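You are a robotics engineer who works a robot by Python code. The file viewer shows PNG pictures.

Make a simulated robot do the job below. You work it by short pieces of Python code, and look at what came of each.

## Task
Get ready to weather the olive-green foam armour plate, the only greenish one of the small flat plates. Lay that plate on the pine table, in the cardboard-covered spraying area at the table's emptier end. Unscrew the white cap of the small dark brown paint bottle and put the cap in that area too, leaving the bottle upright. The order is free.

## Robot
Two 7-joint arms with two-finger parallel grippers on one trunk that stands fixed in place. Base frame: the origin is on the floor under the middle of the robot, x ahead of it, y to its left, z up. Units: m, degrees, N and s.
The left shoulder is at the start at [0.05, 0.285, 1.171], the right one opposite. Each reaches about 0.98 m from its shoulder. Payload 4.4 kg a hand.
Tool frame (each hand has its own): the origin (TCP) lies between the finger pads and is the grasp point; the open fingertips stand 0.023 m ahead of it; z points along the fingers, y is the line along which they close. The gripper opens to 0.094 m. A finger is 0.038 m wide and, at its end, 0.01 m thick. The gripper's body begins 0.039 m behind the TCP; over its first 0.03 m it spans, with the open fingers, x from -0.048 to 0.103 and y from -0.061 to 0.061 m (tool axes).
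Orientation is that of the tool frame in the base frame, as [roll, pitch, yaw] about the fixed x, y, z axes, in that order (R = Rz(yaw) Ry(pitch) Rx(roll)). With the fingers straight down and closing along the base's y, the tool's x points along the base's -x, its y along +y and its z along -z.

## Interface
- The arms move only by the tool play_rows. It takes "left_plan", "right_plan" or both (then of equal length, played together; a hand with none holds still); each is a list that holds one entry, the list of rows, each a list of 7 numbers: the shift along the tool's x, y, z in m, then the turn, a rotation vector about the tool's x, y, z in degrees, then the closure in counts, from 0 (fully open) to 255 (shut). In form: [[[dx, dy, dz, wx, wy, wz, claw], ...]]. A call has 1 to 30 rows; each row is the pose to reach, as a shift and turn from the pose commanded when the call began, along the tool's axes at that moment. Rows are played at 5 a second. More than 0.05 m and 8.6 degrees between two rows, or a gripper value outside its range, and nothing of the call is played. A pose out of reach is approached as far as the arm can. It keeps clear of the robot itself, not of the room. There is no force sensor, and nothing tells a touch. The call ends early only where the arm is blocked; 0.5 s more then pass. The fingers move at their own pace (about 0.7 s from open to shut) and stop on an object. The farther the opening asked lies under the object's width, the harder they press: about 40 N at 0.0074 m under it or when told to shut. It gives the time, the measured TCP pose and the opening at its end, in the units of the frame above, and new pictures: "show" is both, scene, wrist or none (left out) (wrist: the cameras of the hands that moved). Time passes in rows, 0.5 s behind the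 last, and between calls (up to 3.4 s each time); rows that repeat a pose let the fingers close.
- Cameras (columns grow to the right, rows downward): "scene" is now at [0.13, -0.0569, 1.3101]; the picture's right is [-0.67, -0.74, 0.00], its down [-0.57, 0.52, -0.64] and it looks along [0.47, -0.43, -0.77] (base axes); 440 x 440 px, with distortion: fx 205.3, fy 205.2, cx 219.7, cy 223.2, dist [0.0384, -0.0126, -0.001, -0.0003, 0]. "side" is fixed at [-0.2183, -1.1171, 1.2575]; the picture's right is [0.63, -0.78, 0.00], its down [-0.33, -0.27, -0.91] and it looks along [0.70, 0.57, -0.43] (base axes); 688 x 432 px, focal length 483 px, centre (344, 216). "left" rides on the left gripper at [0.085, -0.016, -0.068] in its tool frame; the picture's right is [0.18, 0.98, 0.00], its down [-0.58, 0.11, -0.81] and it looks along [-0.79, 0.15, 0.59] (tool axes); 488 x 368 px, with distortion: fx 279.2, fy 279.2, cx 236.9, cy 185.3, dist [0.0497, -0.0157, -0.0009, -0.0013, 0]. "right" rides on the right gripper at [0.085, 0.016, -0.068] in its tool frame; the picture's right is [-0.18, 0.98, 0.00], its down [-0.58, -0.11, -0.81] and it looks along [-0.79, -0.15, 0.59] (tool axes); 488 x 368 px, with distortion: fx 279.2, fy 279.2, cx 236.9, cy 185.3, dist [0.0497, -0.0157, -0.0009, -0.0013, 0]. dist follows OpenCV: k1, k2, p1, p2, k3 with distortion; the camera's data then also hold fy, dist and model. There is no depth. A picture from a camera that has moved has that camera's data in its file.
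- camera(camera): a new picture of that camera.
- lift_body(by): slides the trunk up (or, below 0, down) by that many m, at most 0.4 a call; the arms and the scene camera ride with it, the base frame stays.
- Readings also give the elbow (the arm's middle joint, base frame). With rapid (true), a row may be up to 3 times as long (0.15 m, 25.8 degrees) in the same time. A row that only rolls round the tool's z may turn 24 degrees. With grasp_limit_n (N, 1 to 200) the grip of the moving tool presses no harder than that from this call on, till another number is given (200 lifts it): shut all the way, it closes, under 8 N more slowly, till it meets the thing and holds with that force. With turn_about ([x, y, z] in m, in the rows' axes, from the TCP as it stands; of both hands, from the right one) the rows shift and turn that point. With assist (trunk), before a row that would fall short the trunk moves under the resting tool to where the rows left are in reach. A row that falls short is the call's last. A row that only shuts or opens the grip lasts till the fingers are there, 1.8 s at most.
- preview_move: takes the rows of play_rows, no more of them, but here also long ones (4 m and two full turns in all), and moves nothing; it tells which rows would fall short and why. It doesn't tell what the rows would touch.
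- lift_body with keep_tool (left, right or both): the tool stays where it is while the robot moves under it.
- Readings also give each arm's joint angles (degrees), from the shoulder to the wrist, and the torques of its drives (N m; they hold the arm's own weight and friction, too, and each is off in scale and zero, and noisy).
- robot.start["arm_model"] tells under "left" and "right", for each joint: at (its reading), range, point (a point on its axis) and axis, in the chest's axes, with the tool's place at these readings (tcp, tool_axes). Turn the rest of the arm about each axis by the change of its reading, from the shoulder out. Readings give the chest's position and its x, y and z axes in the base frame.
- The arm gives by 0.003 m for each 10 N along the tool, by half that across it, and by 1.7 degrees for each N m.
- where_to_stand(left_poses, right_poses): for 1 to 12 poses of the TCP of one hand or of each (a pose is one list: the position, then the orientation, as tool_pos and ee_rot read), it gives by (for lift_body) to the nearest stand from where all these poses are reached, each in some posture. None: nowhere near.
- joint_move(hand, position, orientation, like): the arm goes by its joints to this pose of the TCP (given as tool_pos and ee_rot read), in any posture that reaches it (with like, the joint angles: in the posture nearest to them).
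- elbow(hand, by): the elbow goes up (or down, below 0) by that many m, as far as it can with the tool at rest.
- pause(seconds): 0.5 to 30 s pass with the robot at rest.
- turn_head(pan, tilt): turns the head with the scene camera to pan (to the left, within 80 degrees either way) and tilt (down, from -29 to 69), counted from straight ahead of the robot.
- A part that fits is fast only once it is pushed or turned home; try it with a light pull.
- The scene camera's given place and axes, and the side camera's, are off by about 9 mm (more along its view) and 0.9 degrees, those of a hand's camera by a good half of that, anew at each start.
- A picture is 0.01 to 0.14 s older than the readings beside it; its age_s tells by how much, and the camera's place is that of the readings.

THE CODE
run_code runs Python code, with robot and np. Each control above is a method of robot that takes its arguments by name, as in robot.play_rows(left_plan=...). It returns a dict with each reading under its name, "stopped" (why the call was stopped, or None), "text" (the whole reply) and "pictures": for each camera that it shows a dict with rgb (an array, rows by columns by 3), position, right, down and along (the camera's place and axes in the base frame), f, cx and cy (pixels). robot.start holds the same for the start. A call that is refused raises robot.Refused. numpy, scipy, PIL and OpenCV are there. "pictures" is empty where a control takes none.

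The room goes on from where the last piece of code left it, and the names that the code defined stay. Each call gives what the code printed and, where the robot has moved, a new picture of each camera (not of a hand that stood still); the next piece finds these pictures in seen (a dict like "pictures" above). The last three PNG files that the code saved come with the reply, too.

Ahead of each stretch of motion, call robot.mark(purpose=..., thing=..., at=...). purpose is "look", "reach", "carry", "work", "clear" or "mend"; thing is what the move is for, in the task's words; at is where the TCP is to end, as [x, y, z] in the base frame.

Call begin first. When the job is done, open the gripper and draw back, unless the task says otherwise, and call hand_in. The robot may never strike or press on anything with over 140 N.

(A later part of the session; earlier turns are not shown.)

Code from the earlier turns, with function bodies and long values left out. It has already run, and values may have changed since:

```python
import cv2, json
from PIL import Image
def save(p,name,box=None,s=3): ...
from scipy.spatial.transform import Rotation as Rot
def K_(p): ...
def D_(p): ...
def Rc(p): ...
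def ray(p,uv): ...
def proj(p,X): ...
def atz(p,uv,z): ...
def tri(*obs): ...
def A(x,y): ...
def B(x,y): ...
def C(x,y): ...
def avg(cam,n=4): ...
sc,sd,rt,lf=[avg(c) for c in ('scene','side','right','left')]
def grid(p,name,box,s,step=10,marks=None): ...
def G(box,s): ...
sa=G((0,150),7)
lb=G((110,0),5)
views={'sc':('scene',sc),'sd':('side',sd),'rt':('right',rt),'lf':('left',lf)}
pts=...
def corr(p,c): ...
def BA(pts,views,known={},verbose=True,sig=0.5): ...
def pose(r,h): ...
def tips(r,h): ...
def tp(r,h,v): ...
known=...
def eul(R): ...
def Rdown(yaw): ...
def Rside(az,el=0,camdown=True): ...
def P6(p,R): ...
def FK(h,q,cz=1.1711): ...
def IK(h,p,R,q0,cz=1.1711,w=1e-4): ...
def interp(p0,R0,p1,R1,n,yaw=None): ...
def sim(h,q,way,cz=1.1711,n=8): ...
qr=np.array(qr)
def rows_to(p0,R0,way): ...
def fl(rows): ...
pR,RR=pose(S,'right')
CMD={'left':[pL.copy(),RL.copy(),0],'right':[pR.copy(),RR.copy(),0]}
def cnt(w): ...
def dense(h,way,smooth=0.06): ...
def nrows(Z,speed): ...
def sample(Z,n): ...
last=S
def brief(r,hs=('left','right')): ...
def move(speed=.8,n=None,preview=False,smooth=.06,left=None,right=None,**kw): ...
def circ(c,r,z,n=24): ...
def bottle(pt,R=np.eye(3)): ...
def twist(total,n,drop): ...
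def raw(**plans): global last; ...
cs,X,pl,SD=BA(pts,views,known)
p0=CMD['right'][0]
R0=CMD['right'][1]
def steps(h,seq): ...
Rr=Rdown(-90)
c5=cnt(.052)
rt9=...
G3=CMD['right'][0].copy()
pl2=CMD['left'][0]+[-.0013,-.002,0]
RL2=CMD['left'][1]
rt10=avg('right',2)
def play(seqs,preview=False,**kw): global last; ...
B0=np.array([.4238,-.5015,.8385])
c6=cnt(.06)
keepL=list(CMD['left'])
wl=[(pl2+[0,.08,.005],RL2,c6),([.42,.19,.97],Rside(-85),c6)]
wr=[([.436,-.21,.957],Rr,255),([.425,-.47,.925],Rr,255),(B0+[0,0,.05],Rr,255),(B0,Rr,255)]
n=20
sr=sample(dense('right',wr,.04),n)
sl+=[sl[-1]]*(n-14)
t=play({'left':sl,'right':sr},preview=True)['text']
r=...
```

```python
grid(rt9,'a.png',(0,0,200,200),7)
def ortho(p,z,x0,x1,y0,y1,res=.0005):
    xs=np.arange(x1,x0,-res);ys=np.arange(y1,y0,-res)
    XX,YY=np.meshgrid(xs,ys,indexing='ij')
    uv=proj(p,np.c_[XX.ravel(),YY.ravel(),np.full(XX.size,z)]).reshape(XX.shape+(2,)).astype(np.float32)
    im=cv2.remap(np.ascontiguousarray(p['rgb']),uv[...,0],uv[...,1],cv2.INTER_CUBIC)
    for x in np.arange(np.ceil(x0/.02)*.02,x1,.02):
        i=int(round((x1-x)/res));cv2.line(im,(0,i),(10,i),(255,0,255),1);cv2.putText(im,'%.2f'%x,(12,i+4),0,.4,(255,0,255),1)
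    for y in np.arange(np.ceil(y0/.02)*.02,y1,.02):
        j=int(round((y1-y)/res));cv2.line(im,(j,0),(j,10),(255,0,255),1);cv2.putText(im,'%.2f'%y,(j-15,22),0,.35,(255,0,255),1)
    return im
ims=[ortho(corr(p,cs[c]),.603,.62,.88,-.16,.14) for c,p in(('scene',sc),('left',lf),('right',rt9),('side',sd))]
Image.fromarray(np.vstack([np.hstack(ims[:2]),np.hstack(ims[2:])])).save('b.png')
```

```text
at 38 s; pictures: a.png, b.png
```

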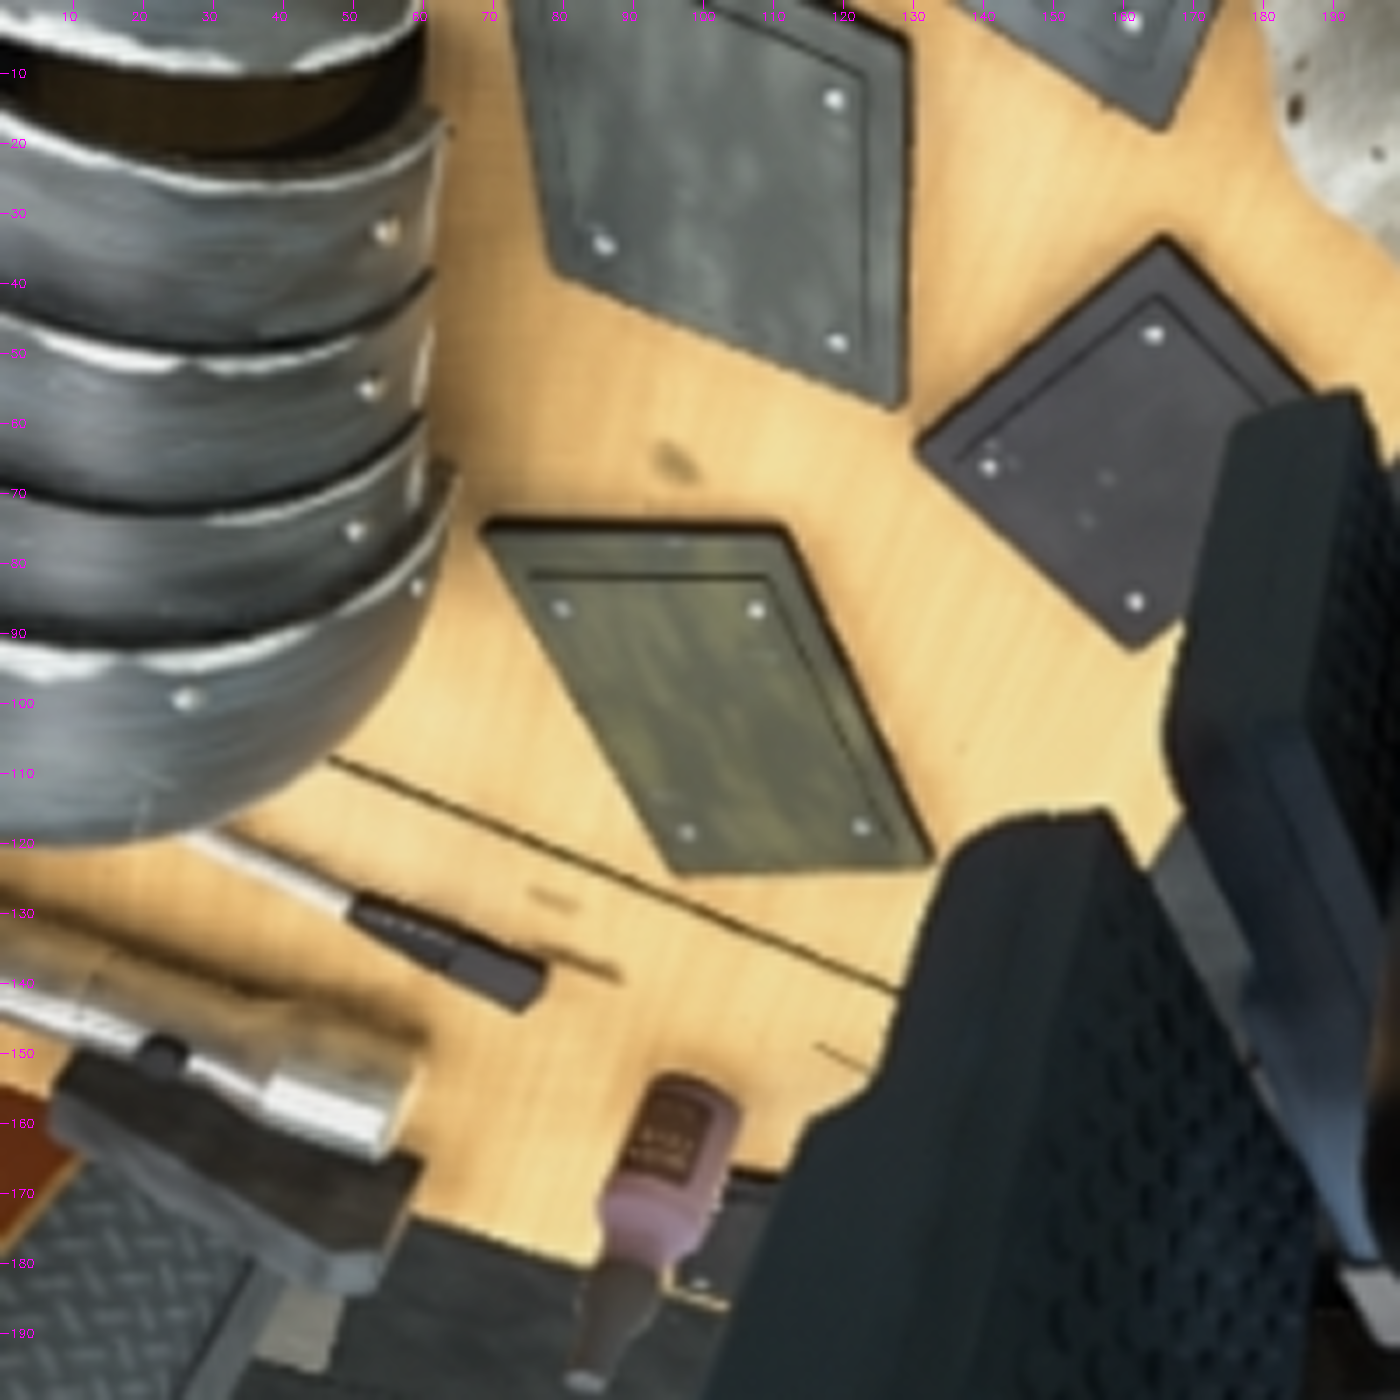

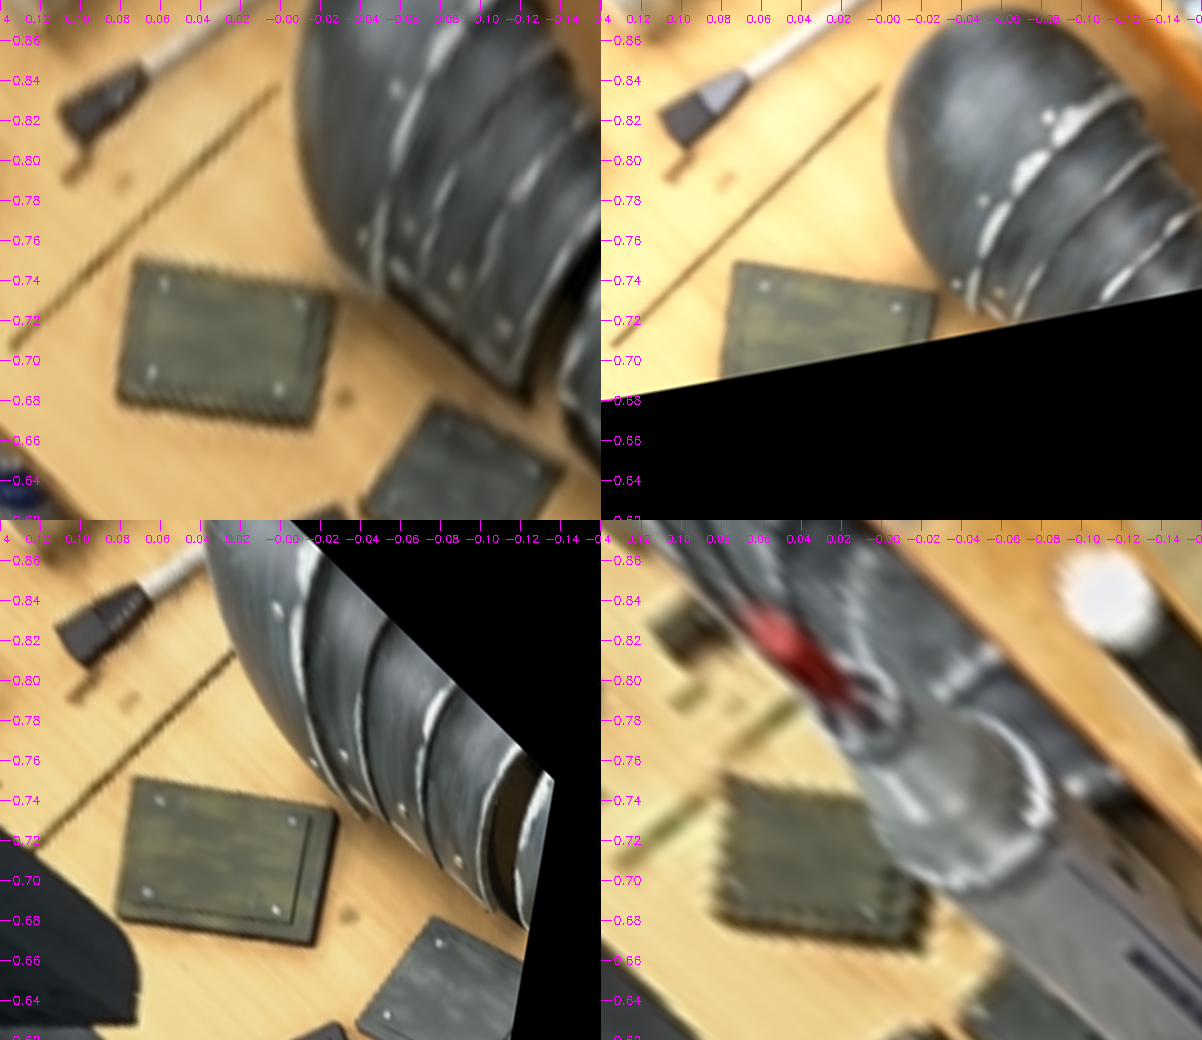

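```python
g9=G((0,0),7);views['rt9']=('right',rt9)
pts['g1'][1]['rt9']=g9(686,832);pts['g2'][1]['rt9']=g9(562,608)
pts['g3']=('R',{'sc':sa(781,801),'rt9':g9(756,609)});pts['g4']=('R',{'sc':sa(654,865),'rt9':g9(861,826)})
pts['m1'][1]['rt9']=g9(1135,601);pts['m2'][1]['rt9']=g9(1154,334);pts['m4'][1]['rt9']=g9(989,467)
pts['n1'][1]['rt9']=g9(834,99)
pts['knot']=('S',{'sc':sa(842,769),'rt9':g9(676,463)})
pts['kn2']=('S',{'sc':sa(559,764),'rt9':g9(553,899),'lf':lb(868,255)})
pts['dome']=(None,{'sc':sa(768,577),'rt9':g9(184,699),'lf':lb(493,260)})
cs,X,pl,SD=BA(pts,views,known)
for n in ['g1','g2','g3','g4','knot','kn2','dome']: print(n,X[n].round(4),SD[n].round(4))
Pc=np.mean([X[n] for n in('g1','g2','g3','g4')],0);print(Pc)
d=X['g1']-X['g2']+X['g4']-X['g3'];print(np.degrees(np.arctan2(d[1],d[0])))
for yaw in(-99,81):
  for q0 in([90,10,-90,50,90,-70,-40],[100,0,-120,50,130,-70,-40],[110,-10,-160,50,160,-60,-40]):
    q0=np.array(q0,float)
    if yaw==81:q0[6]+=180
    q,e=IK('right',np.array([.71,.03,.90]),Rdown(yaw),q0);print(yaw,q.round(0),FK('right',q)[2][3].round(2),round(e,4))
    sim('right',q,[([.71,.03,.625],Rdown(yaw))],cz=1.0)
```

```text
planes [0.7782 0.5996 0.6073] [0.0009 0.0023 0.0015]
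scene [-4.4  2.8  0.1] [ 0.44  0.09 -0.21]
side [-11.8  -2.9  -0.8] [-0.85  0.07 -0.16]
right [ 0.5 -1.2  3.6] [-0.33 -0.44 -0.15]
left [ 2.7 -1.2 -7. ] [-0.3  -0.28 -0.44]
big [('dome', 'sc', array([-1.,  0.])), ('dome', 'lf', array([ 18.1, -12.4])), ('cb2', 'rt1', array([-0.5,  1.2])), ('dot2', 'rt1', array([-0.6,  1. ])), ('cb2', 'rt2', array([ 0.5, -2. ])), ('dot2', 'rt2', array([ 1. , -1.5])), ('dome', 'rt9', array([-1.8, -0.2])), ('l+f', 'sc', array([1. , 0.1])), ('rt2', 'rt', array([-1.4, -1.2])), ('rt3', 'rt', array([-1.3, -0.5])), ('rt4', 'rt', array([-1.2, -0.9])), ('lf1', 'lf', array([0.2, 1.3])), ('lf2', 'lf', array([-1.1, -2. ])), ('lf4', 'lf', array([ 1. , -0.6])), ('r11', 'rt1', array([2.6, 2.8])), ('r13', 'rt1', array([-1.4,  4. ]))]
g1 [0.7365 0.0576 0.6071] [0.0016 0.0015 0.0018]
g2 [ 0.7256 -0.0084  0.6074] [0.0016 0.0012 0.0018]
g3 [ 0.6823 -0.0002  0.6072] [0.0015 0.0013 0.0018]
g4 [0.6912 0.0635 0.6073] [0.0016 0.0016 0.0018]
knot [ 0.6841 -0.0326  0.5995] [0.0019 0.0014 0.0025]
kn2 [0.7921 0.0785 0.5994] [0.0022 0.0018 0.0024]
dome [ 0.7409 -0.0548  0.7005] [0.0051 0.0025 0.0045]
[0.70890439 0.02811806 0.6072616 ]
81.28525807160844
-99 [ 85.   2. -98.  57.  90. -80. -26.] [ 0.47 -0.28  1.13] 0.0
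[0.71  0.03  0.625] [-180.    0.  -99.] q [  77.   -1. -101.   49.   87.  -73.  -29.] elbow [ 0.46 -0.26  0.9 ] err 0.0
-99 [  99.   -4. -129.   57.  122.  -64.  -31.] [ 0.46 -0.24  1.23] 0.0
[0.71  0.03  0.625] [-180.    0.  -99.] q [  89.   -7. -132.   49.  119.  -59.  -33.] elbow [ 0.46 -0.22  0.98] err 0.0
-99 [ 106.  -12. -147.   57.  145.  -56.  -39.] [ 0.45 -0.19  1.27] 0.0
[0.71  0.03  0.625] [-180.    0.  -99.] q [  94.  -12. -147.   49.  139.  -53.  -38.] elbow [ 0.46 -0.18  1.01] err 0.0
81 [ 85.   2. -98.  57.  90. -80. 154.] [ 0.47 -0.28  1.13] 0.0
[0.71  0.03  0.625] [180.   0.  81.] q [  77.   -1. -101.   49.   87.  -73.  151.] elbow [ 0.46 -0.26  0.9 ] err 0.0
81 [  99.   -4. -129.   57.  122.  -64.  149.] [ 0.46 -0.24  1.23] 0.0
[0.71  0.03  0.625] [180.   0.  81.] q [  89.   -7. -132.   49.  119.  -59.  147.] elbow [ 0.46 -0.22  0.98] err 0.0
81 [ 106.  -12. -147.   57.  145.  -56.  141.] [ 0.45 -0.19  1.27] 0.0
[0.71  0.03  0.625] [180.   0.  81.] q [  94.  -12. -147.   49.  139.  -53.  142.] elbow [ 0.46 -0.18  1.01] err 0.0
at 38 s; pictures: none, as the robot has not moved
```

```python
pts['dome']=(None,{'sc':sa(768,577),'rt9':g9(184,699),'lf':lb(583,177)})
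pts['dome2']=(None,{'sc':sa(793,667),'rt9':g9(417,585),'lf':lb(631,75)})
cs,X,pl,SD=BA(pts,views,known)
scc=corr(sc,cs['scene']);r9=corr(rt9,cs['right'])
print(X['dome'],X['dome2'])
for a,b in [((941,650),(385,231)),((889,645),(369,388)),((829,641),(355,530))]: print(tri((scc,sa(*a)),(r9,g9(*b))))
Pc=np.mean([X[n] for n in('g1','g2','g3','g4')],0);print(Pc)
print('knot',X['knot'],X['kn2'])
```

```text
planes [0.7781 0.5999 0.6076] [0.0009 0.0023 0.0015]
scene [-5.1  2.8  0.3] [ 0.44  0.03 -0.24]
side [-12.3  -2.9  -1.3] [-0.84  0.04 -0.2 ]
right [ 0.5 -1.3  3.9] [-0.34 -0.46 -0.14]
left [ 2.7 -1.3 -7.1] [-0.23 -0.29 -0.25]
big [('cb2', 'rt1', array([-0.5,  1.1])), ('dot2', 'rt1', array([-0.6,  1. ])), ('cb2', 'rt2', array([ 0.5, -2. ])), ('dot2', 'rt2', array([ 1. , -1.5])), ('rt2', 'rt', array([-1.5, -1.1])), ('rt3', 'rt', array([-1. , -0.5])), ('rt4', 'rt', array([-1. , -0.9])), ('lf2', 'lf', array([-1. , -2.5])), ('r11', 'rt1', array([2.5, 2.7])), ('r13', 'rt1', array([-1.3,  4. ]))]
[ 0.73209417 -0.05762163  0.70683685] [ 0.71994189 -0.04209732  0.65079207]
(array([ 0.677 , -0.1056,  0.651 ]), [0.0004, 0.0004])
(array([ 0.6906, -0.0858,  0.6621]), [0.0005, 0.0005])
(array([ 0.7093, -0.0636,  0.6675]), [0.0002, 0.0002])
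[0.70876106 0.02782846 0.60753399]
knot [ 0.68375419 -0.03276032  0.5998576 ] [0.79196851 0.0780573  0.59967659]
at 38 s; pictures: none, as the robot has not moved
```

```python
qn=np.array(last['right_joint angles'])
def jl(qa,qb,cz=1.1711):
    for t in np.linspace(0,1,9):
        p,R,P=FK('right',qa+(qb-qa)*t,cz);print(p.round(3),'z',R[:,2].round(2),'elbow',P[3].round(2))
qa=sim('right',qn,[([.424,-.5,.95],Rr),([.42,-.44,1.03],Rr)])
qb,e=IK('right',np.array([.70,.05,.98]),Rdown(81),np.array([100,0,-125,60,120,-70,149.]));print(qb.round(0),e)
jl(qa,qb)
print()
qa2=sim('right',qn,[([.424,-.5,.95],Rr)])
for q0 in ([10,85,-15,120,85,-90,-55],[30,80,-30,120,85,-90,-55]):
    q,e=IK('right',np.array([.424,-.5,.95]),Rr,np.array(q0,float));print(q.round(0),FK('right',q)[2][3].round(2))
    sim('right',q,[([.45,-.3,.97],Rdown(-150)),([.58,-.1,.95],Rdown(140)),([.71,.05,.90],Rdown(81))])
```

```text
[ 0.424 -0.5    0.95 ] [180.   0. -90.] q [-28.  96.  16. 122.  88. -76. -56.] elbow [ 0.09 -0.7   1.21] err 0.0
[ 0.42 -0.44  1.03] [180.   0. -90.] q [-26. 105.  22. 127.  98. -79. -48.] elbow [ 0.12 -0.69  1.27] err 0.0
[ 104.   -3. -122.   60.  121.  -71.  152.] 2.280704118554675e-06
[ 0.42 -0.44  1.03] z [ 0.  0. -1.] elbow [ 0.12 -0.69  1.27]
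[ 0.431 -0.49   0.985] z [ 0.01  0.25 -0.97] elbow [ 0.07 -0.7   1.18]
[ 0.458 -0.478  0.92 ] z [ 0.01  0.49 -0.87] elbow [ 0.08 -0.69  1.08]
[ 0.506 -0.402  0.866] z [-0.05  0.68 -0.74] elbow [ 0.14 -0.66  1.  ]
[ 0.557 -0.282  0.843] z [-0.18  0.75 -0.64] elbow [ 0.24 -0.6   0.96]
[ 0.593 -0.152  0.85 ] z [-0.31  0.7  -0.64] elbow [ 0.34 -0.52  0.98]
[ 0.616 -0.044  0.872] z [-0.37  0.53 -0.76] elbow [ 0.42 -0.44  1.05]
[0.647 0.022 0.907] z [-0.28  0.29 -0.92] elbow [ 0.47 -0.34  1.15]
[0.7  0.05 0.98] z [-0.  0. -1.] elbow [ 0.46 -0.24  1.26]

[ 0.424 -0.5    0.95 ] [180.   0. -90.] q [-28.  96.  16. 122.  88. -76. -56.] elbow [ 0.09 -0.7   1.21] err 0.0
[ 10.  84. -16. 122.  82. -89. -57.] [ 0.08 -0.7   1.12]
[ 0.45 -0.3   0.97] [ 180.    0. -150.] q [  40.   50.  -37.  127.   71. -115.   28.] elbow [ 0.24 -0.6   0.97] err 0.0
[ 0.58 -0.1   0.95] [180.   0. 140.] q [  55.   20.  -53.   99.   58. -115.  101.] elbow [ 0.39 -0.41  0.95] err 0.0
[0.71 0.05 0.9 ] [180.   0.  81.] q [  62.   -7.  -50.   54.   41. -103.  144.] elbow [ 0.42 -0.22  0.99] err 0.0
[ 26.  87. -33. 122.  84. -85. -56.] [ 0.08 -0.7   1.15]
[ 0.45 -0.3   0.97] [ 180.    0. -150.] q [  42.   52.  -39.  127.   72. -113.   29.] elbow [ 0.24 -0.61  0.98] err 0.0
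[ 0.58 -0.1   0.95] [180.   0. 140.] q [  55.   20.  -53.   99.   58. -115.  101.] elbow [ 0.39 -0.41  0.95] err 0.0
[0.71 0.05 0.9 ] [180.   0.  81.] q [  62.   -7.  -50.   54.   41. -103.  144.] elbow [ 0.42 -0.22  0.99] err 0.0
at 38 s; pictures: none, as the robot has not moved
```

```python
pb=CMD['right'][0].copy()
for via in ([.45,-.3,.97],[.36,-.42,.97],[.34,-.45,.93],[.36,-.35,.92],[.40,-.40,.92]):
    wr=[(pb+[0,0,.08],Rr,c5),(via,Rdown(-120),c5),([.56,-.1,.93],Rdown(160),c5),([.712,.049,.88],Rdown(81),c5)]
    sr=sample(dense('right',wr,.02),30)
    print(via,end=' ');play({'right':sr},preview=True)
```

```text
[0.45, -0.3, 0.97] 30 rows: right hand would fall short: row 15, 16, 17, 18, 19, 20, 21, 22, 23, 24, 25, 26, 27, 28, 29, 30 (row 15: joint 1, 2 at its end (1 is at the shoulder); short by 0.017 m and 6.0 degrees; another posture of the arm reaches the last pose; with assist the robot looks for a place from which the rows are in reach)
[0.36, -0.42, 0.97] 30 rows: right hand would fall short: row 16, 17, 18, 19, 20, 21, 22, 23, 24, 25, 26, 27, 28, 29, 30 (row 16: joint 1, 2 at its end (1 is at the shoulder); short by 0.031 m and 6.0 degrees; another posture of the arm reaches the last pose; with assist the robot looks for a place from which the rows are in reach)
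[0.34, -0.45, 0.93] 30 rows: right hand would fall short: row 27, 28, 29, 30 (row 27: joint 7 at its end (1 is at the shoulder); short by 0.003 m and 37.0 degrees; another posture of the arm reaches the last pose; with assist the robot looks for a place from which the rows are in reach)
[0.36, -0.35, 0.92] 30 rows: right hand would fall short: row 15, 16, 17, 18, 19, 20, 21, 22, 23, 24, 25, 26, 27, 28, 29, 30 (row 15: joint 1, 2 at its end (1 is at the shoulder); short by 0.015 m and 4.0 degrees; another posture of the arm reaches the last pose; with assist the robot looks for a place from which the rows are in reach)
[0.4, -0.4, 0.92] 30 rows: right hand would fall short: row 15, 16, 17, 18, 19, 20, 21, 22, 23, 24, 25, 26, 27, 28, 29, 30 (row 15: joint 1, 2 at its end (1 is at the shoulder); short by 0.006 m and 1.0 degrees; another posture of the arm reaches the last pose; with assist the robot looks for a place from which the rows are in reach)
at 38 s; pictures: scene, side
```

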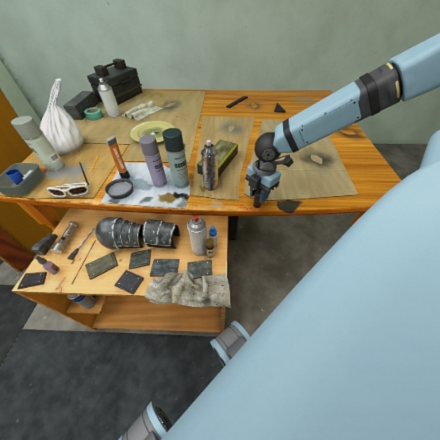

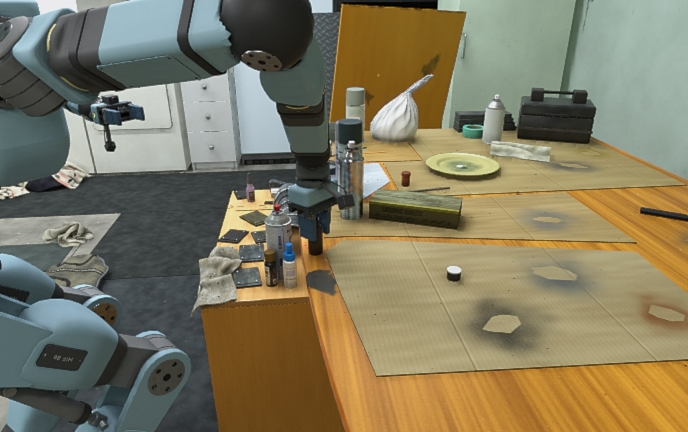

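```python
def rows_to(p0,R0,way):
    out=[];prev=np.zeros(3)
    for p,R,c in way:
        v=Rot.from_matrix(R0.T@R).as_rotvec();a=np.linalg.norm(v)
        if a>1e-6:
            v=min([v*(a+2*np.pi*k)/a for k in(-1,0,1)],key=lambda w:np.linalg.norm(w-prev))
        prev=v;out.append(list(R0.T@(np.array(p)-p0))+list(np.degrees(v))+[c])
    return out
def simseq(h,q,seq,cz=1.1711,every=0):
    q=np.array(q,float)
    for k,(p,R,c) in enumerate(seq):
        q,e=IK(h,np.array(p),R,q,cz)
        if (every and k%every==0) or k==len(seq)-1: print('   ',np.round(p,3),'q',q.round(0),'elbow',FK(h,q,cz)[2][3].round(2),round(e,3))
    return q
def seqfrom(h,start,way,n=30,sm=.03):
    k=CMD[h];CMD[h]=[np.array(start[0]),start[1],0]
    s=sample(dense(h,way,sm),n);CMD[h]=k;return s
simseq('right',qr,seqfrom('right',(pR,RR),[([.42,-.503,.96],Rdown(110),0),([.4258,-.5042,.902],Rdown(95),0)]));print('real [-30.2,117.1,-2,119.7,96.2,-49.2,119.3]')
simseq('right',[-66,144.6,60.7,125.2,98.4,-67.4,-161.8],seqfrom('right',(p0,R0),[(p0+[0,0,.05],R0,255),([.455,-.40,1.03],Rdown(0),255),([.51,-.765,.90],Rdown(-90),255),([.51,-.775,.803],Rdown(-90),255)]));print('real [-66.6,115.2,14.7,68,128,-47.5,-108.5]')
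simseq('right',[-66.3,146.9,54.8,125.1,94.9,-61.5,-5.1],seqfrom('right',(G3,Rr),[([.436,-.21,.957],Rr,255),([.425,-.47,.925],Rr,255),(B0+[0,0,.05],Rr,255),(B0,Rr,255)]));print('real [-50.3,107,16.3,116.8,83.7,-53.8,-51.2]')
for via in ([.34,-.45,.93],):
    wr=[(pb+[0,0,.08],Rr,c5),(via,Rdown(-120),c5),([.56,-.1,.93],Rdown(160),c5),([.712,.049,.88],Rdown(81),c5)]
    sr=sample(dense('right',wr,.02),30)
    print(via,end=' ');play({'right':sr},preview=True);simseq('right',qn,sr,every=3)
```

```text
[ 0.426 -0.504  0.902] q [-31. 118.  -2. 119.  97. -48. 119.] elbow [ 0.17 -0.66  1.33] 0.0
real [-30.2,117.1,-2,119.7,96.2,-49.2,119.3]
    [ 0.51  -0.775  0.803] q [ -66.  117.   11.   68.  132.  -46. -110.] elbow [ 0.24 -0.66  1.23] 0.0
real [-66.6,115.2,14.7,68,128,-47.5,-108.5]
    [ 0.424 -0.501  0.838] q [-61. 101.  32. 117.  80. -61. -53.] elbow [ 0.13 -0.7   1.2 ] 0.0
real [-50.3,107,16.3,116.8,83.7,-53.8,-51.2]
[0.34, -0.45, 0.93] 30 rows: every row is in reach
    [ 0.424 -0.501  0.842] q [-49. 106.  16. 117.  84. -55. -52.] elbow [ 0.16 -0.69  1.24] 0.0
    [ 0.423 -0.501  0.893] q [-38. 101.  15. 120.  86. -65. -54.] elbow [ 0.12 -0.7   1.23] 0.0
    [ 0.379 -0.474  0.925] q [-31.  87.  18. 129.  80. -82. -36.] elbow [ 0.06 -0.7   1.15] 0.0
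    [ 0.375 -0.394  0.93 ] q [-45. 106.  25. 135.  84. -68.   8.] elbow [ 0.15 -0.69  1.25] 0.0
    [ 0.449 -0.276  0.93 ] q [-60. 133.  40. 126.  92. -57.  49.] elbow [ 0.31 -0.58  1.31] 0.0
    [ 0.524 -0.158  0.93 ] q [-66. 147.  49. 114.  99. -51.  78.] elbow [ 0.38 -0.5   1.31] 0.161
    [ 0.586 -0.074  0.921] q [-66. 147.  49. 111.  97. -29. 104.] elbow [ 0.38 -0.5   1.31] 0.8
    [ 0.638 -0.023  0.904] q [-66. 147.  48. 109.  96. -20. 131.] elbow [ 0.38 -0.5   1.31] 1.361
    [0.683 0.021 0.889] q [-66. 147.  48. 108.  94. -15. 155.] elbow [ 0.38 -0.5   1.31] 1.889
    [0.707 0.044 0.882] q [-66. 147.  48. 107.  94. -13. 168.] elbow [ 0.38 -0.5   1.31] 2.187
    [0.712 0.049 0.88 ] q [-66. 147.  48. 107.  93. -13. 171.] elbow [ 0.38 -0.5   1.31] 2.244
at 38 s; pictures: scene, side
```

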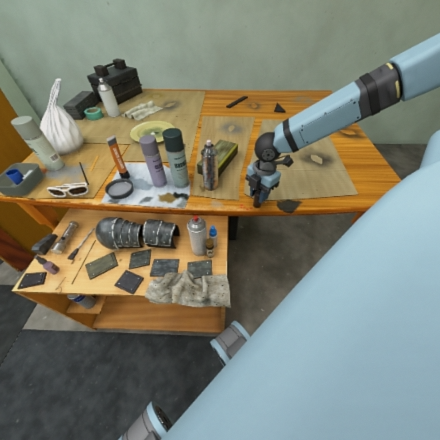

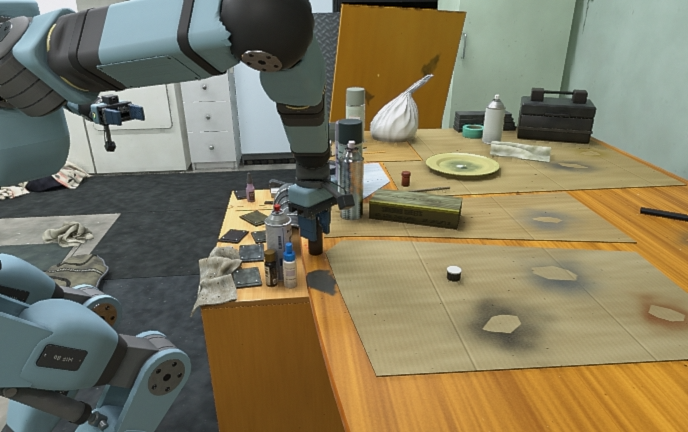

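```python
c7=cnt(.09)
st=(pb+[0,0,.06],Rr)
qs=simseq('right',qn,seqfrom('right',(pb,Rr),[(st[0],Rr,0)],4))
for via in ([.33,-.46,.92],[.31,-.46,.92],[.30,-.43,.93]):
    wr=[(via,Rdown(-112),c5),([.45,-.25,.99],Rdown(-170),c7),([.62,-.04,.96],Rdown(125),c7),([.712,.049,.88],Rdown(81),c7)]
    sr=seqfrom('right',st,wr,30,.03)
    print(via,end=' ');play({'right':[(st[0],Rr,c5)]+sr[1:]},preview=True);simseq('right',qs,sr,every=3)
```

```text
[ 0.424 -0.501  0.899] q [-37. 101.  15. 120.  86. -66. -55.] elbow [ 0.12 -0.7   1.22] 0.0
[0.33, -0.46, 0.92] 30 rows: right hand would fall short: row 17, 18, 19, 20, 21, 22, 23, 24, 25, 26, 27, 28, 29, 30 (row 17: joint 1, 2 at its end (1 is at the shoulder); short by 0.017 m and 4.0 degrees; another posture of the arm reaches the last pose; with assist the robot looks for a place from which the rows are in reach)
    [ 0.421 -0.5    0.899] q [-37. 100.  15. 120.  86. -66. -54.] elbow [ 0.11 -0.7   1.22] 0.0
    [ 0.386 -0.485  0.907] q [-32.  88.  16. 127.  79. -78. -44.] elbow [ 0.06 -0.71  1.15] 0.0
    [ 0.345 -0.439  0.927] q [-33.  84.  20. 136.  77. -85. -18.] elbow [ 0.05 -0.7   1.13] 0.0
    [ 0.393 -0.349  0.957] q [-48. 116.  32. 135.  90. -65.  24.] elbow [ 0.2  -0.66  1.29] 0.0
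    [ 0.446 -0.259  0.985] q [-53. 134.  43. 128. 100. -61.  56.] elbow [ 0.3  -0.58  1.34] 0.0
    [ 0.51  -0.176  0.979] q [-62. 147.  51. 115. 104. -61.  83.] elbow [ 0.37 -0.5   1.33] 0.0
    [ 0.576 -0.095  0.968] q [-66. 147.  55. 110. 101. -43. 107.] elbow [ 0.38 -0.5   1.31] 0.491
    [ 0.637 -0.023  0.945] q [-66. 147.  52. 108.  98. -24. 132.] elbow [ 0.38 -0.5   1.31] 1.183
    [0.683 0.021 0.905] q [-66. 147.  49. 107.  95. -16. 155.] elbow [ 0.38 -0.5   1.31] 1.813
    [0.707 0.044 0.884] q [-66. 147.  48. 107.  94. -14. 168.] elbow [ 0.38 -0.5   1.31] 2.174
    [0.712 0.049 0.88 ] q [-66. 147.  48. 107.  93. -13. 171.] elbow [ 0.38 -0.5   1.31] 2.244
[0.31, -0.46, 0.92] 30 rows: right hand would fall short: row 17, 18, 19, 20, 21, 22, 23, 24, 25, 26, 27, 28, 29, 30 (row 17: joint 1, 2 at its end (1 is at the shoulder); short by 0.017 m and 4.0 degrees; another posture of the arm reaches the last pose; with assist the robot looks for a place from which the rows are in reach)
    [ 0.421 -0.5    0.899] q [-37. 100.  15. 120.  85. -67. -54.] elbow [ 0.11 -0.7   1.22] 0.0
    [ 0.378 -0.485  0.907] q [-33.  85.  19. 128.  78. -81. -44.] elbow [ 0.05 -0.7   1.13] 0.0
    [ 0.327 -0.439  0.927] q [-34.  78.  23. 139.  75. -90. -20.] elbow [ 0.02 -0.7   1.1 ] 0.0
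    [ 0.384 -0.349  0.957] q [-48. 114.  33. 136.  88. -67.  25.] elbow [ 0.2  -0.66  1.28] 0.0
    [ 0.445 -0.259  0.985] q [-54. 133.  44. 128.  99. -62.  57.] elbow [ 0.3  -0.58  1.33] 0.0
    [ 0.51  -0.176  0.979] q [-62. 147.  51. 115. 104. -61.  83.] elbow [ 0.37 -0.5   1.33] 0.0
    [ 0.576 -0.095  0.968] q [-66. 147.  55. 110. 101. -43. 107.] elbow [ 0.38 -0.5   1.31] 0.491
    [ 0.637 -0.023  0.945] q [-66. 147.  52. 108.  98. -24. 132.] elbow [ 0.38 -0.5   1.31] 1.183
    [0.683 0.021 0.905] q [-66. 147.  49. 107.  95. -16. 155.] elbow [ 0.38 -0.5   1.31] 1.813
    [0.707 0.044 0.884] q [-66. 147.  48. 107.  94. -14. 168.] elbow [ 0.38 -0.5   1.31] 2.174
    [0.712 0.049 0.88 ] q [-66. 147.  48. 107.  93. -13. 171.] elbow [ 0.38 -0.5   1.31] 2.244
[0.3, -0.43, 0.93] 30 rows: right hand would fall short: row 17, 18, 19, 20, 21, 22, 23, 24, 25, 26, 27, 28, 29, 30 (row 17: joint 1, 2 at its end (1 is at the shoulder); short by 0.012 m and 2.0 degrees; another posture of the arm reaches the last pose; with assist the robot looks for a place from which the rows are in reach)
    [ 0.421 -0.5    0.899] q [-37. 100.  15. 120.  85. -67. -54.] elbow [ 0.11 -0.7   1.22] 0.0
    [ 0.379 -0.476  0.91 ] q [-32.  88.  16. 128.  79. -79. -43.] elbow [ 0.06 -0.7   1.15] 0.0
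    [ 0.316 -0.421  0.933] q [-33.  80.  22. 142.  75. -89. -18.] elbow [ 0.03 -0.7   1.1 ] 0.0
    [ 0.373 -0.342  0.959] q [-48. 114.  33. 138.  88. -67.  24.] elbow [ 0.2  -0.66  1.28] 0.0
    [ 0.439 -0.263  0.985] q [-53. 132.  43. 129.  99. -62.  55.] elbow [ 0.29 -0.59  1.33] 0.0
    [ 0.506 -0.181  0.98 ] q [-60. 147.  49. 116. 105. -60.  81.] elbow [ 0.37 -0.5   1.34] 0.0
    [ 0.573 -0.098  0.968] q [-66. 147.  55. 110. 101. -44. 106.] elbow [ 0.38 -0.5   1.31] 0.464
    [ 0.636 -0.025  0.946] q [-66. 147.  52. 108.  99. -24. 132.] elbow [ 0.38 -0.5   1.31] 1.166
    [0.682 0.02  0.906] q [-66. 147.  49. 107.  95. -16. 155.] elbow [ 0.38 -0.5   1.31] 1.805
    [0.707 0.044 0.884] q [-66. 147.  48. 107.  94. -14. 168.] elbow [ 0.38 -0.5   1.31] 2.173
    [0.712 0.049 0.88 ] q [-66. 147.  48. 107.  93. -13. 171.] elbow [ 0.38 -0.5   1.31] 2.244
at 38 s; pictures: scene, side
```

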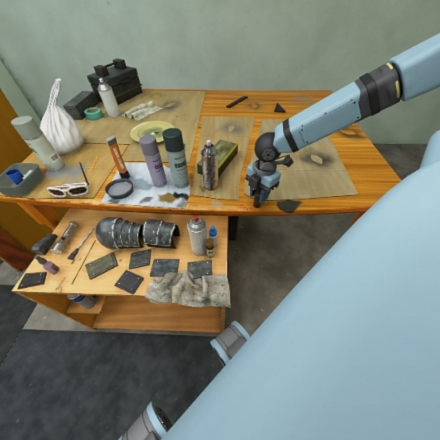

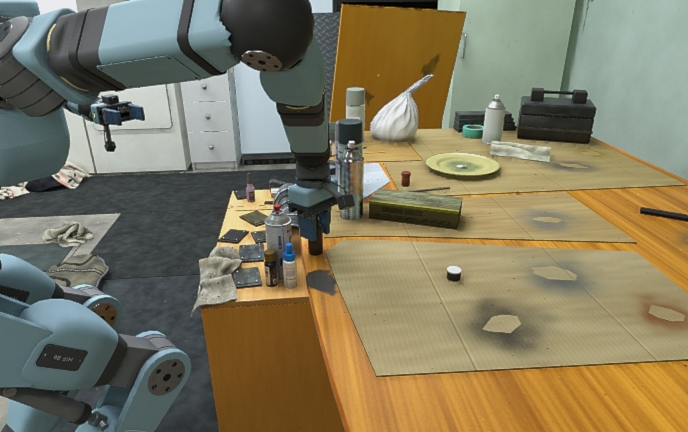

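```python
def jpath(qa,qb,cz=1.1711,n=21): return [FK('right',qa+(qb-qa)*t,cz) for t in np.linspace(0,1,n)]
def score(qa,qb):
    J=jpath(qa,qb);P=np.array([j[0] for j in J]);d=P[-1]-P[0];d/=np.linalg.norm(d)
    dev=np.linalg.norm(np.cross(P-P[0],d),axis=1).max();sink=min(P[0,2],P[-1,2])-P[:,2].min()
    return round(dev,3),round(sink,3),'minz',P[:,2].min().round(3),'tilt',np.degrees(np.arccos(max(-1,min(-j[1][2,2] for j in J)))).round(0),'elbmin',min(j[2][3][2] for j in J).round(2)
for A_ in ([.424,-.5,.95],[.41,-.47,1.0],[.40,-.45,1.06]):
    qa=simseq('right',qn,seqfrom('right',(pb,Rr),[(pb+[0,0,.06],Rr,0),(A_,Rr,0)],10))
    for C_ in ([.712,.049,.88],):
        for q0 in ([70,0,-70,55,60,-90,145],[85,2,-98,57,90,-80,150],[99,-4,-129,57,122,-64,149]):
            qb,e=IK('right',np.array(C_),Rdown(81),np.array(q0,float));print(qb.round(0),FK('right',qb)[2][3].round(2),score(qa,qb))
qa=simseq('right',qn,seqfrom('right',(pb,Rr),[([.424,-.5,.95],Rr,0)],10))
qc,e=IK('right',np.array([.712,.049,.88]),Rdown(81),np.array([99,-4,-129,57,122,-64,149.]))
for B_ in ([.44,-.40,1.0],[.45,-.33,1.0],[.46,-.27,1.0]):
  for q0 in ([50,65,-55,125,85,-90,0],[75,60,-75,125,90,-80,10],[90,55,-90,125,95,-70,20]):
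    qb,e=IK('right',np.array(B_),Rdown(-150),np.array(q0,float));print(B_,qb.round(0),FK('right',qb)[2][3].round(2),score(qa,qb),score(qb,qc))
```

```text
[ 0.424 -0.5    0.95 ] q [-28.  96.  16. 122.  88. -76. -56.] elbow [ 0.09 -0.7   1.21] 0.0
[ 69.  -2. -70.  53.  61. -93. 150.] [ 0.44 -0.25  1.03] (np.float64(0.22), np.float64(0.16), 'minz', np.float64(0.72), 'tilt', np.float64(26.0), 'elbmin', np.float64(0.88))
[ 83.  -1. -99.  53.  90. -79. 153.] [ 0.47 -0.26  1.12] (np.float64(0.203), np.float64(0.157), 'minz', np.float64(0.723), 'tilt', np.float64(37.0), 'elbmin', np.float64(0.91))
[  97.   -7. -129.   53.  122.  -64.  149.] [ 0.46 -0.22  1.21] (np.float64(0.199), np.float64(0.158), 'minz', np.float64(0.722), 'tilt', np.float64(51.0), 'elbmin', np.float64(0.92))
    [ 0.41 -0.47  1.  ] q [-23.  96.  19. 127.  92. -83. -51.] elbow [ 0.09 -0.7   1.21] 0.0
[ 69.  -2. -70.  53.  61. -93. 150.] [ 0.44 -0.25  1.03] (np.float64(0.222), np.float64(0.122), 'minz', np.float64(0.758), 'tilt', np.float64(27.0), 'elbmin', np.float64(0.89))
[ 83.  -1. -99.  53.  90. -79. 153.] [ 0.47 -0.26  1.12] (np.float64(0.196), np.float64(0.117), 'minz', np.float64(0.763), 'tilt', np.float64(38.0), 'elbmin', np.float64(0.92))
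[  97.   -7. -129.   53.  122.  -64.  149.] [ 0.46 -0.22  1.21] (np.float64(0.178), np.float64(0.117), 'minz', np.float64(0.763), 'tilt', np.float64(52.0), 'elbmin', np.float64(0.93))
    [ 0.4  -0.45  1.06] q [-19.  98.  23. 129.  98. -89. -48.] elbow [ 0.09 -0.7   1.22] 0.0
[ 69.  -2. -70.  53.  61. -93. 150.] [ 0.44 -0.25  1.03] (np.float64(0.234), np.float64(0.09), 'minz', np.float64(0.79), 'tilt', np.float64(29.0), 'elbmin', np.float64(0.9))
[ 83.  -1. -99.  53.  90. -79. 153.] [ 0.47 -0.26  1.12] (np.float64(0.198), np.float64(0.082), 'minz', np.float64(0.798), 'tilt', np.float64(40.0), 'elbmin', np.float64(0.93))
[  97.   -7. -129.   53.  122.  -64.  149.] [ 0.46 -0.22  1.21] (np.float64(0.168), np.float64(0.084), 'minz', np.float64(0.796), 'tilt', np.float64(54.0), 'elbmin', np.float64(0.94))
    [ 0.424 -0.5    0.95 ] q [-28.  96.  16. 122.  88. -76. -56.] elbow [ 0.09 -0.7   1.21] 0.0
[0.44, -0.4, 1.0] [ 54.  74. -52. 126.  85. -98.  19.] [ 0.16 -0.68  1.1 ] (np.float64(0.015), np.float64(0.0), 'minz', np.float64(0.95), 'tilt', np.float64(4.0), 'elbmin', np.float64(1.1)) (np.float64(0.071), np.float64(0.037), 'minz', np.float64(0.843), 'tilt', np.float64(25.0), 'elbmin', np.float64(1.06))
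[0.44, -0.4, 1.0] [ 76.  77. -76. 126.  88. -92.  19.] [ 0.16 -0.69  1.15] (np.float64(0.014), np.float64(0.0), 'minz', np.float64(0.95), 'tilt', np.float64(5.0), 'elbmin', np.float64(1.13)) (np.float64(0.056), np.float64(0.021), 'minz', np.float64(0.859), 'tilt', np.float64(18.0), 'elbmin', np.float64(1.13))
[0.44, -0.4, 1.0] [ 92.  77. -93. 126.  89. -88.  19.] [ 0.16 -0.69  1.17] (np.float64(0.017), np.float64(0.0), 'minz', np.float64(0.95), 'tilt', np.float64(6.0), 'elbmin', np.float64(1.14)) (np.float64(0.063), np.float64(0.007), 'minz', np.float64(0.873), 'tilt', np.float64(12.0), 'elbmin', np.float64(1.17))
[0.45, -0.33, 1.0] [  58.   63.  -54.  127.   82. -103.   29.] [ 0.23 -0.65  1.07] (np.float64(0.022), np.float64(0.004), 'minz', np.float64(0.946), 'tilt', np.float64(7.0), 'elbmin', np.float64(1.06)) (np.float64(0.075), np.float64(0.033), 'minz', np.float64(0.847), 'tilt', np.float64(23.0), 'elbmin', np.float64(1.06))
[0.45, -0.33, 1.0] [ 78.  67. -77. 127.  87. -94.  29.] [ 0.23 -0.66  1.14] (np.float64(0.024), np.float64(0.006), 'minz', np.float64(0.944), 'tilt', np.float64(9.0), 'elbmin', np.float64(1.1)) (np.float64(0.05), np.float64(0.019), 'minz', np.float64(0.861), 'tilt', np.float64(17.0), 'elbmin', np.float64(1.13))
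[0.45, -0.33, 1.0] [ 93.  67. -95. 127.  90. -88.  30.] [ 0.23 -0.66  1.18] (np.float64(0.029), np.float64(0.009), 'minz', np.float64(0.941), 'tilt', np.float64(11.0), 'elbmin', np.float64(1.11)) (np.float64(0.051), np.float64(0.007), 'minz', np.float64(0.873), 'tilt', np.float64(12.0), 'elbmin', np.float64(1.18))
[0.46, -0.27, 1.0] [  61.   54.  -57.  126.   81. -106.   36.] [ 0.28 -0.61  1.05] (np.float64(0.034), np.float64(0.018), 'minz', np.float64(0.932), 'tilt', np.float64(10.0), 'elbmin', np.float64(1.03)) (np.float64(0.082), np.float64(0.03), 'minz', np.float64(0.85), 'tilt', np.float64(22.0), 'elbmin', np.float64(1.05))
[0.46, -0.27, 1.0] [ 79.  58. -79. 126.  86. -95.  37.] [ 0.29 -0.63  1.13] (np.float64(0.034), np.float64(0.017), 'minz', np.float64(0.933), 'tilt', np.float64(13.0), 'elbmin', np.float64(1.07)) (np.float64(0.05), np.float64(0.018), 'minz', np.float64(0.862), 'tilt', np.float64(16.0), 'elbmin', np.float64(1.13))
[0.46, -0.27, 1.0] [ 94.  58. -96. 126.  90. -87.  37.] [ 0.29 -0.63  1.19] (np.float64(0.038), np.float64(0.02), 'minz', np.float64(0.93), 'tilt', np.float64(15.0), 'elbmin', np.float64(1.08)) (np.float64(0.043), np.float64(0.007), 'minz', np.float64(0.873), 'tilt', np.float64(12.0), 'elbmin', np.float64(1.19))
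at 38 s; pictures: none, as the robot has not moved
```

```python
c8=cnt(.086)
robot.mark(purpose='clear',thing='small dark brown paint bottle',at=[.424,-.5,.96])
seq=[(pb,Rr,c5)]+[(pb+[0,0,z],Rr,c) for z,c in((.006,c5),(.024,c5),(.052,cnt(.065)),(.085,cnt(.078)),(.11,c8),(.12,c8))]
r=play({'right':seq})
sd12=avg('side');grid(sd12,'b.png',(280,180,360,270),11,marks=proj(corr(sd12,cs['side']),circ(B0,.0152,.775)))
grid(avg('right',2),'a.png',(100,0,380,260),4)
```

```text
t 39.9 stopped None chest z 1.1703
right [0.4247, -0.4999, 0.956] [-179.9, -0.1, -90.2] w 0.0856 q [-25.8, 95.9, 14.7, 121.9, 88.5, -77.6, -55.7] tq [11.0, 19.33, 9.53, -0.44, -0.03, 0.26, -0.2] elb [0.0876, -0.6993, 1.2072] cmd [ 0.4238 -0.5015  0.9585]
at 40 s; pictures: scene, right, left, side, b.png, a.png
```

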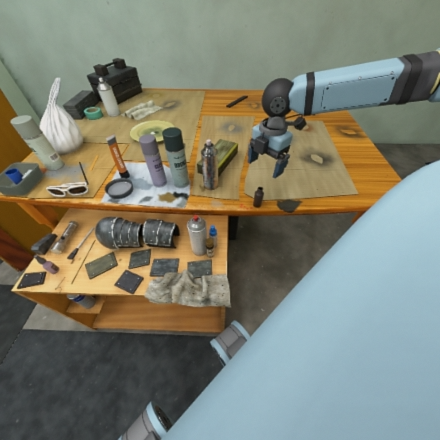

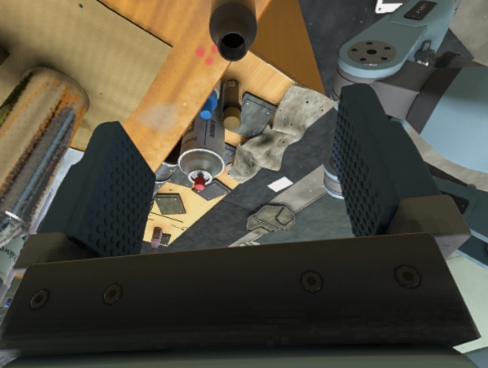

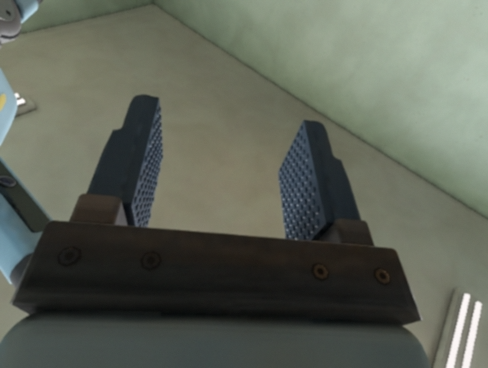

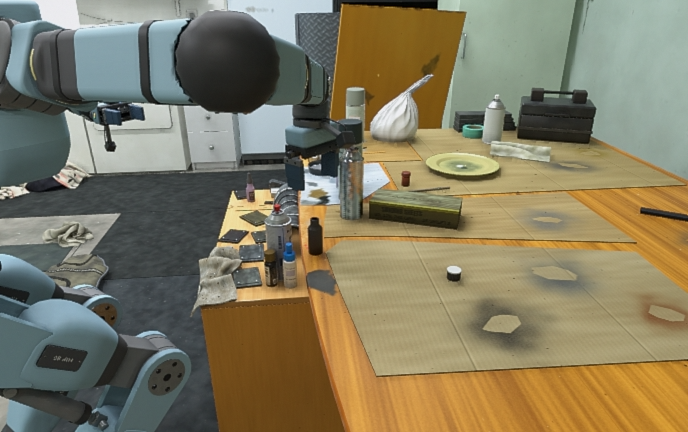

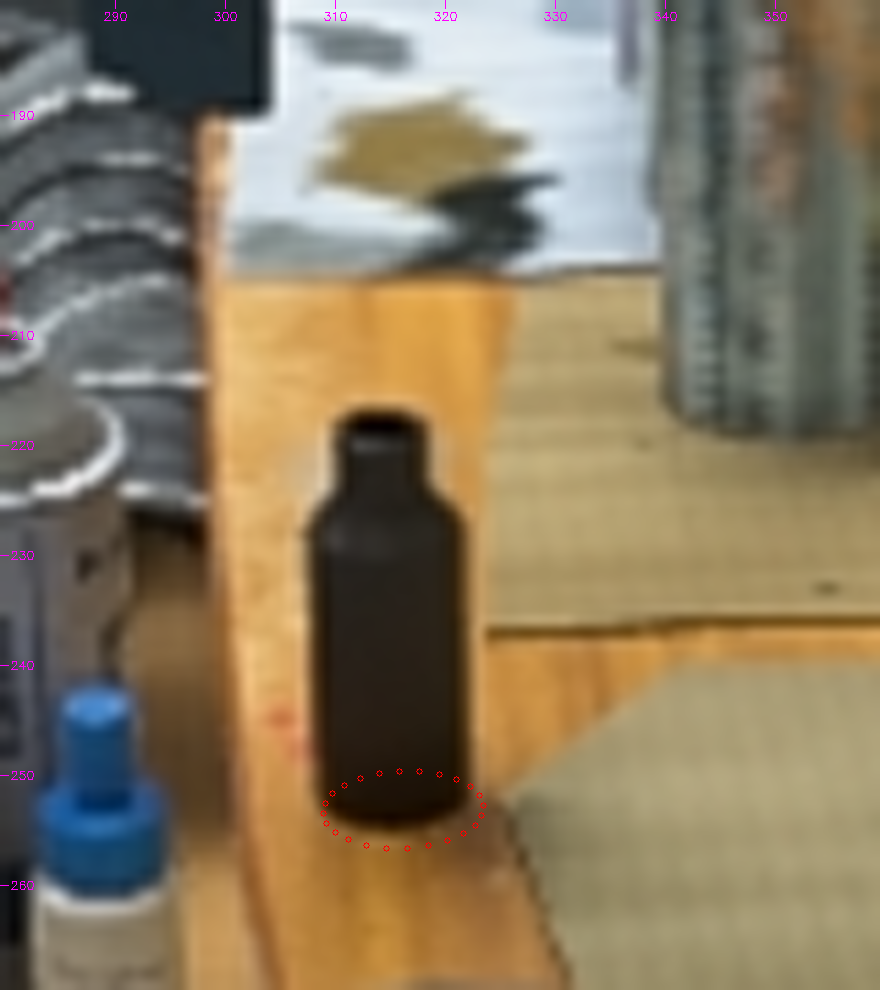

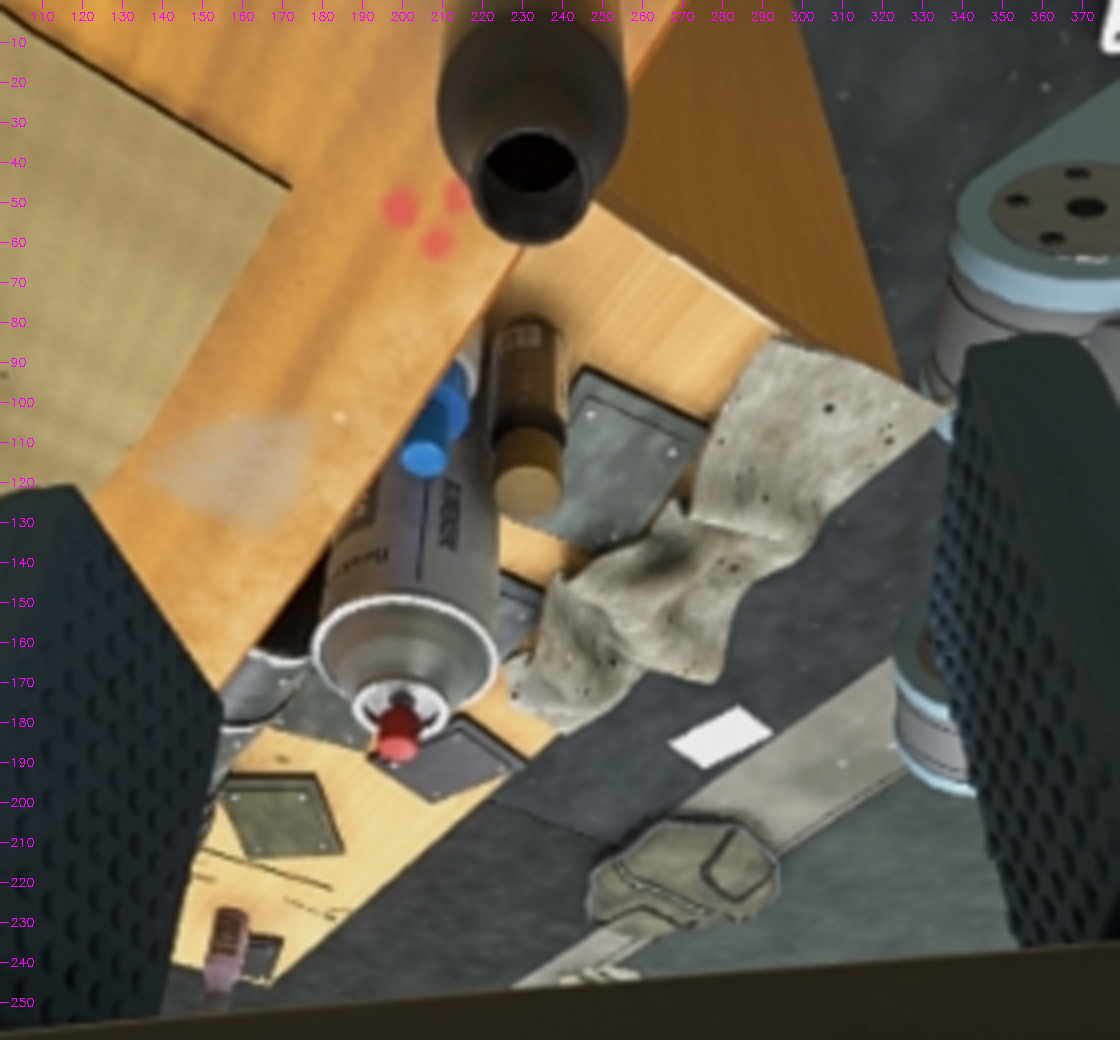

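```python
scc=corr(sc,cs['scene']);sdc=corr(sd,cs['side'])
print('knee R',tri((scc,(219,349)),(sdc,(171,375))),'knee L',tri((scc,(160,420)),(sdc,(108,311))))
print('shelf corner',atz(sdc,(199,305),.6).round(3),atz(sdc,(232,190),.6).round(3))
ua=np.array([np.cos(np.radians(81.3)),np.sin(np.radians(81.3)),0])
Gp=Pc+.021*ua;Rp=Rdown(81.3)
qa=np.array(last['right_joint angles'])
Bp=np.array([.45,-.33,1.0]);qb,e=IK('right',Bp,Rdown(-150),np.array([93,67,-95,127,90,-88,30.]))
Cp=np.array([Gp[0],Gp[1],.86]);qc,e=IK('right',Cp,Rp,np.array([97,-7,-129,53,122,-64,149.]))
print(score(qa,qb),score(qb,qc),qc.round(0))
def jm(p,R,q):
    global last
    r=robot.joint_move(hand='right',position=[float(v) for v in p],orientation=[float(v) for v in eul(R)],like=[float(v) for v in q]);last=r
    CMD['right'][:2]=[np.array(p,float),R] if not r['stopped'] else pose(r,'right');brief(r,['right']);return r
robot.mark(purpose='reach',thing='olive-green foam armour plate',at=[float(v) for v in Cp])
r=jm(Bp,Rdown(-150),qb)
if np.abs(np.array(r['right_joint angles'])-qb).max()<20: r=jm(Cp,Rp,qc)
```

```text
knee R (array([ 0.2375, -0.1371,  0.3652]), [0.0071, 0.0071]) knee L (array([0.2159, 0.1176, 0.4641]), [0.0095, 0.0095])
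shelf corner [ 0.295 -0.238  0.6  ] [0.826 0.297 0.6  ]
(np.float64(0.03), np.float64(0.012), 'minz', np.float64(0.946), 'tilt', np.float64(11.0), 'elbmin', np.float64(1.11)) (np.float64(0.052), np.float64(0.006), 'minz', np.float64(0.854), 'tilt', np.float64(12.0), 'elbmin', np.float64(1.18)) [  95.   -7. -130.   51.  122.  -63.  148.]
t 45.2 stopped None chest z 1.143
right [0.4499, -0.3307, 0.9994] [-179.9, 0.0, -149.8] w 0.0856 q [-36.0, 130.0, 27.6, 127.0, 108.4, -60.1, 23.6] tq [16.7, 11.11, 7.84, -3.19, 0.08, 0.29, -0.28] elb [0.2302, -0.6007, 1.3563] cmd [ 0.45 -0.33  1.  ]
at 45 s; pictures: scene, right, side
```

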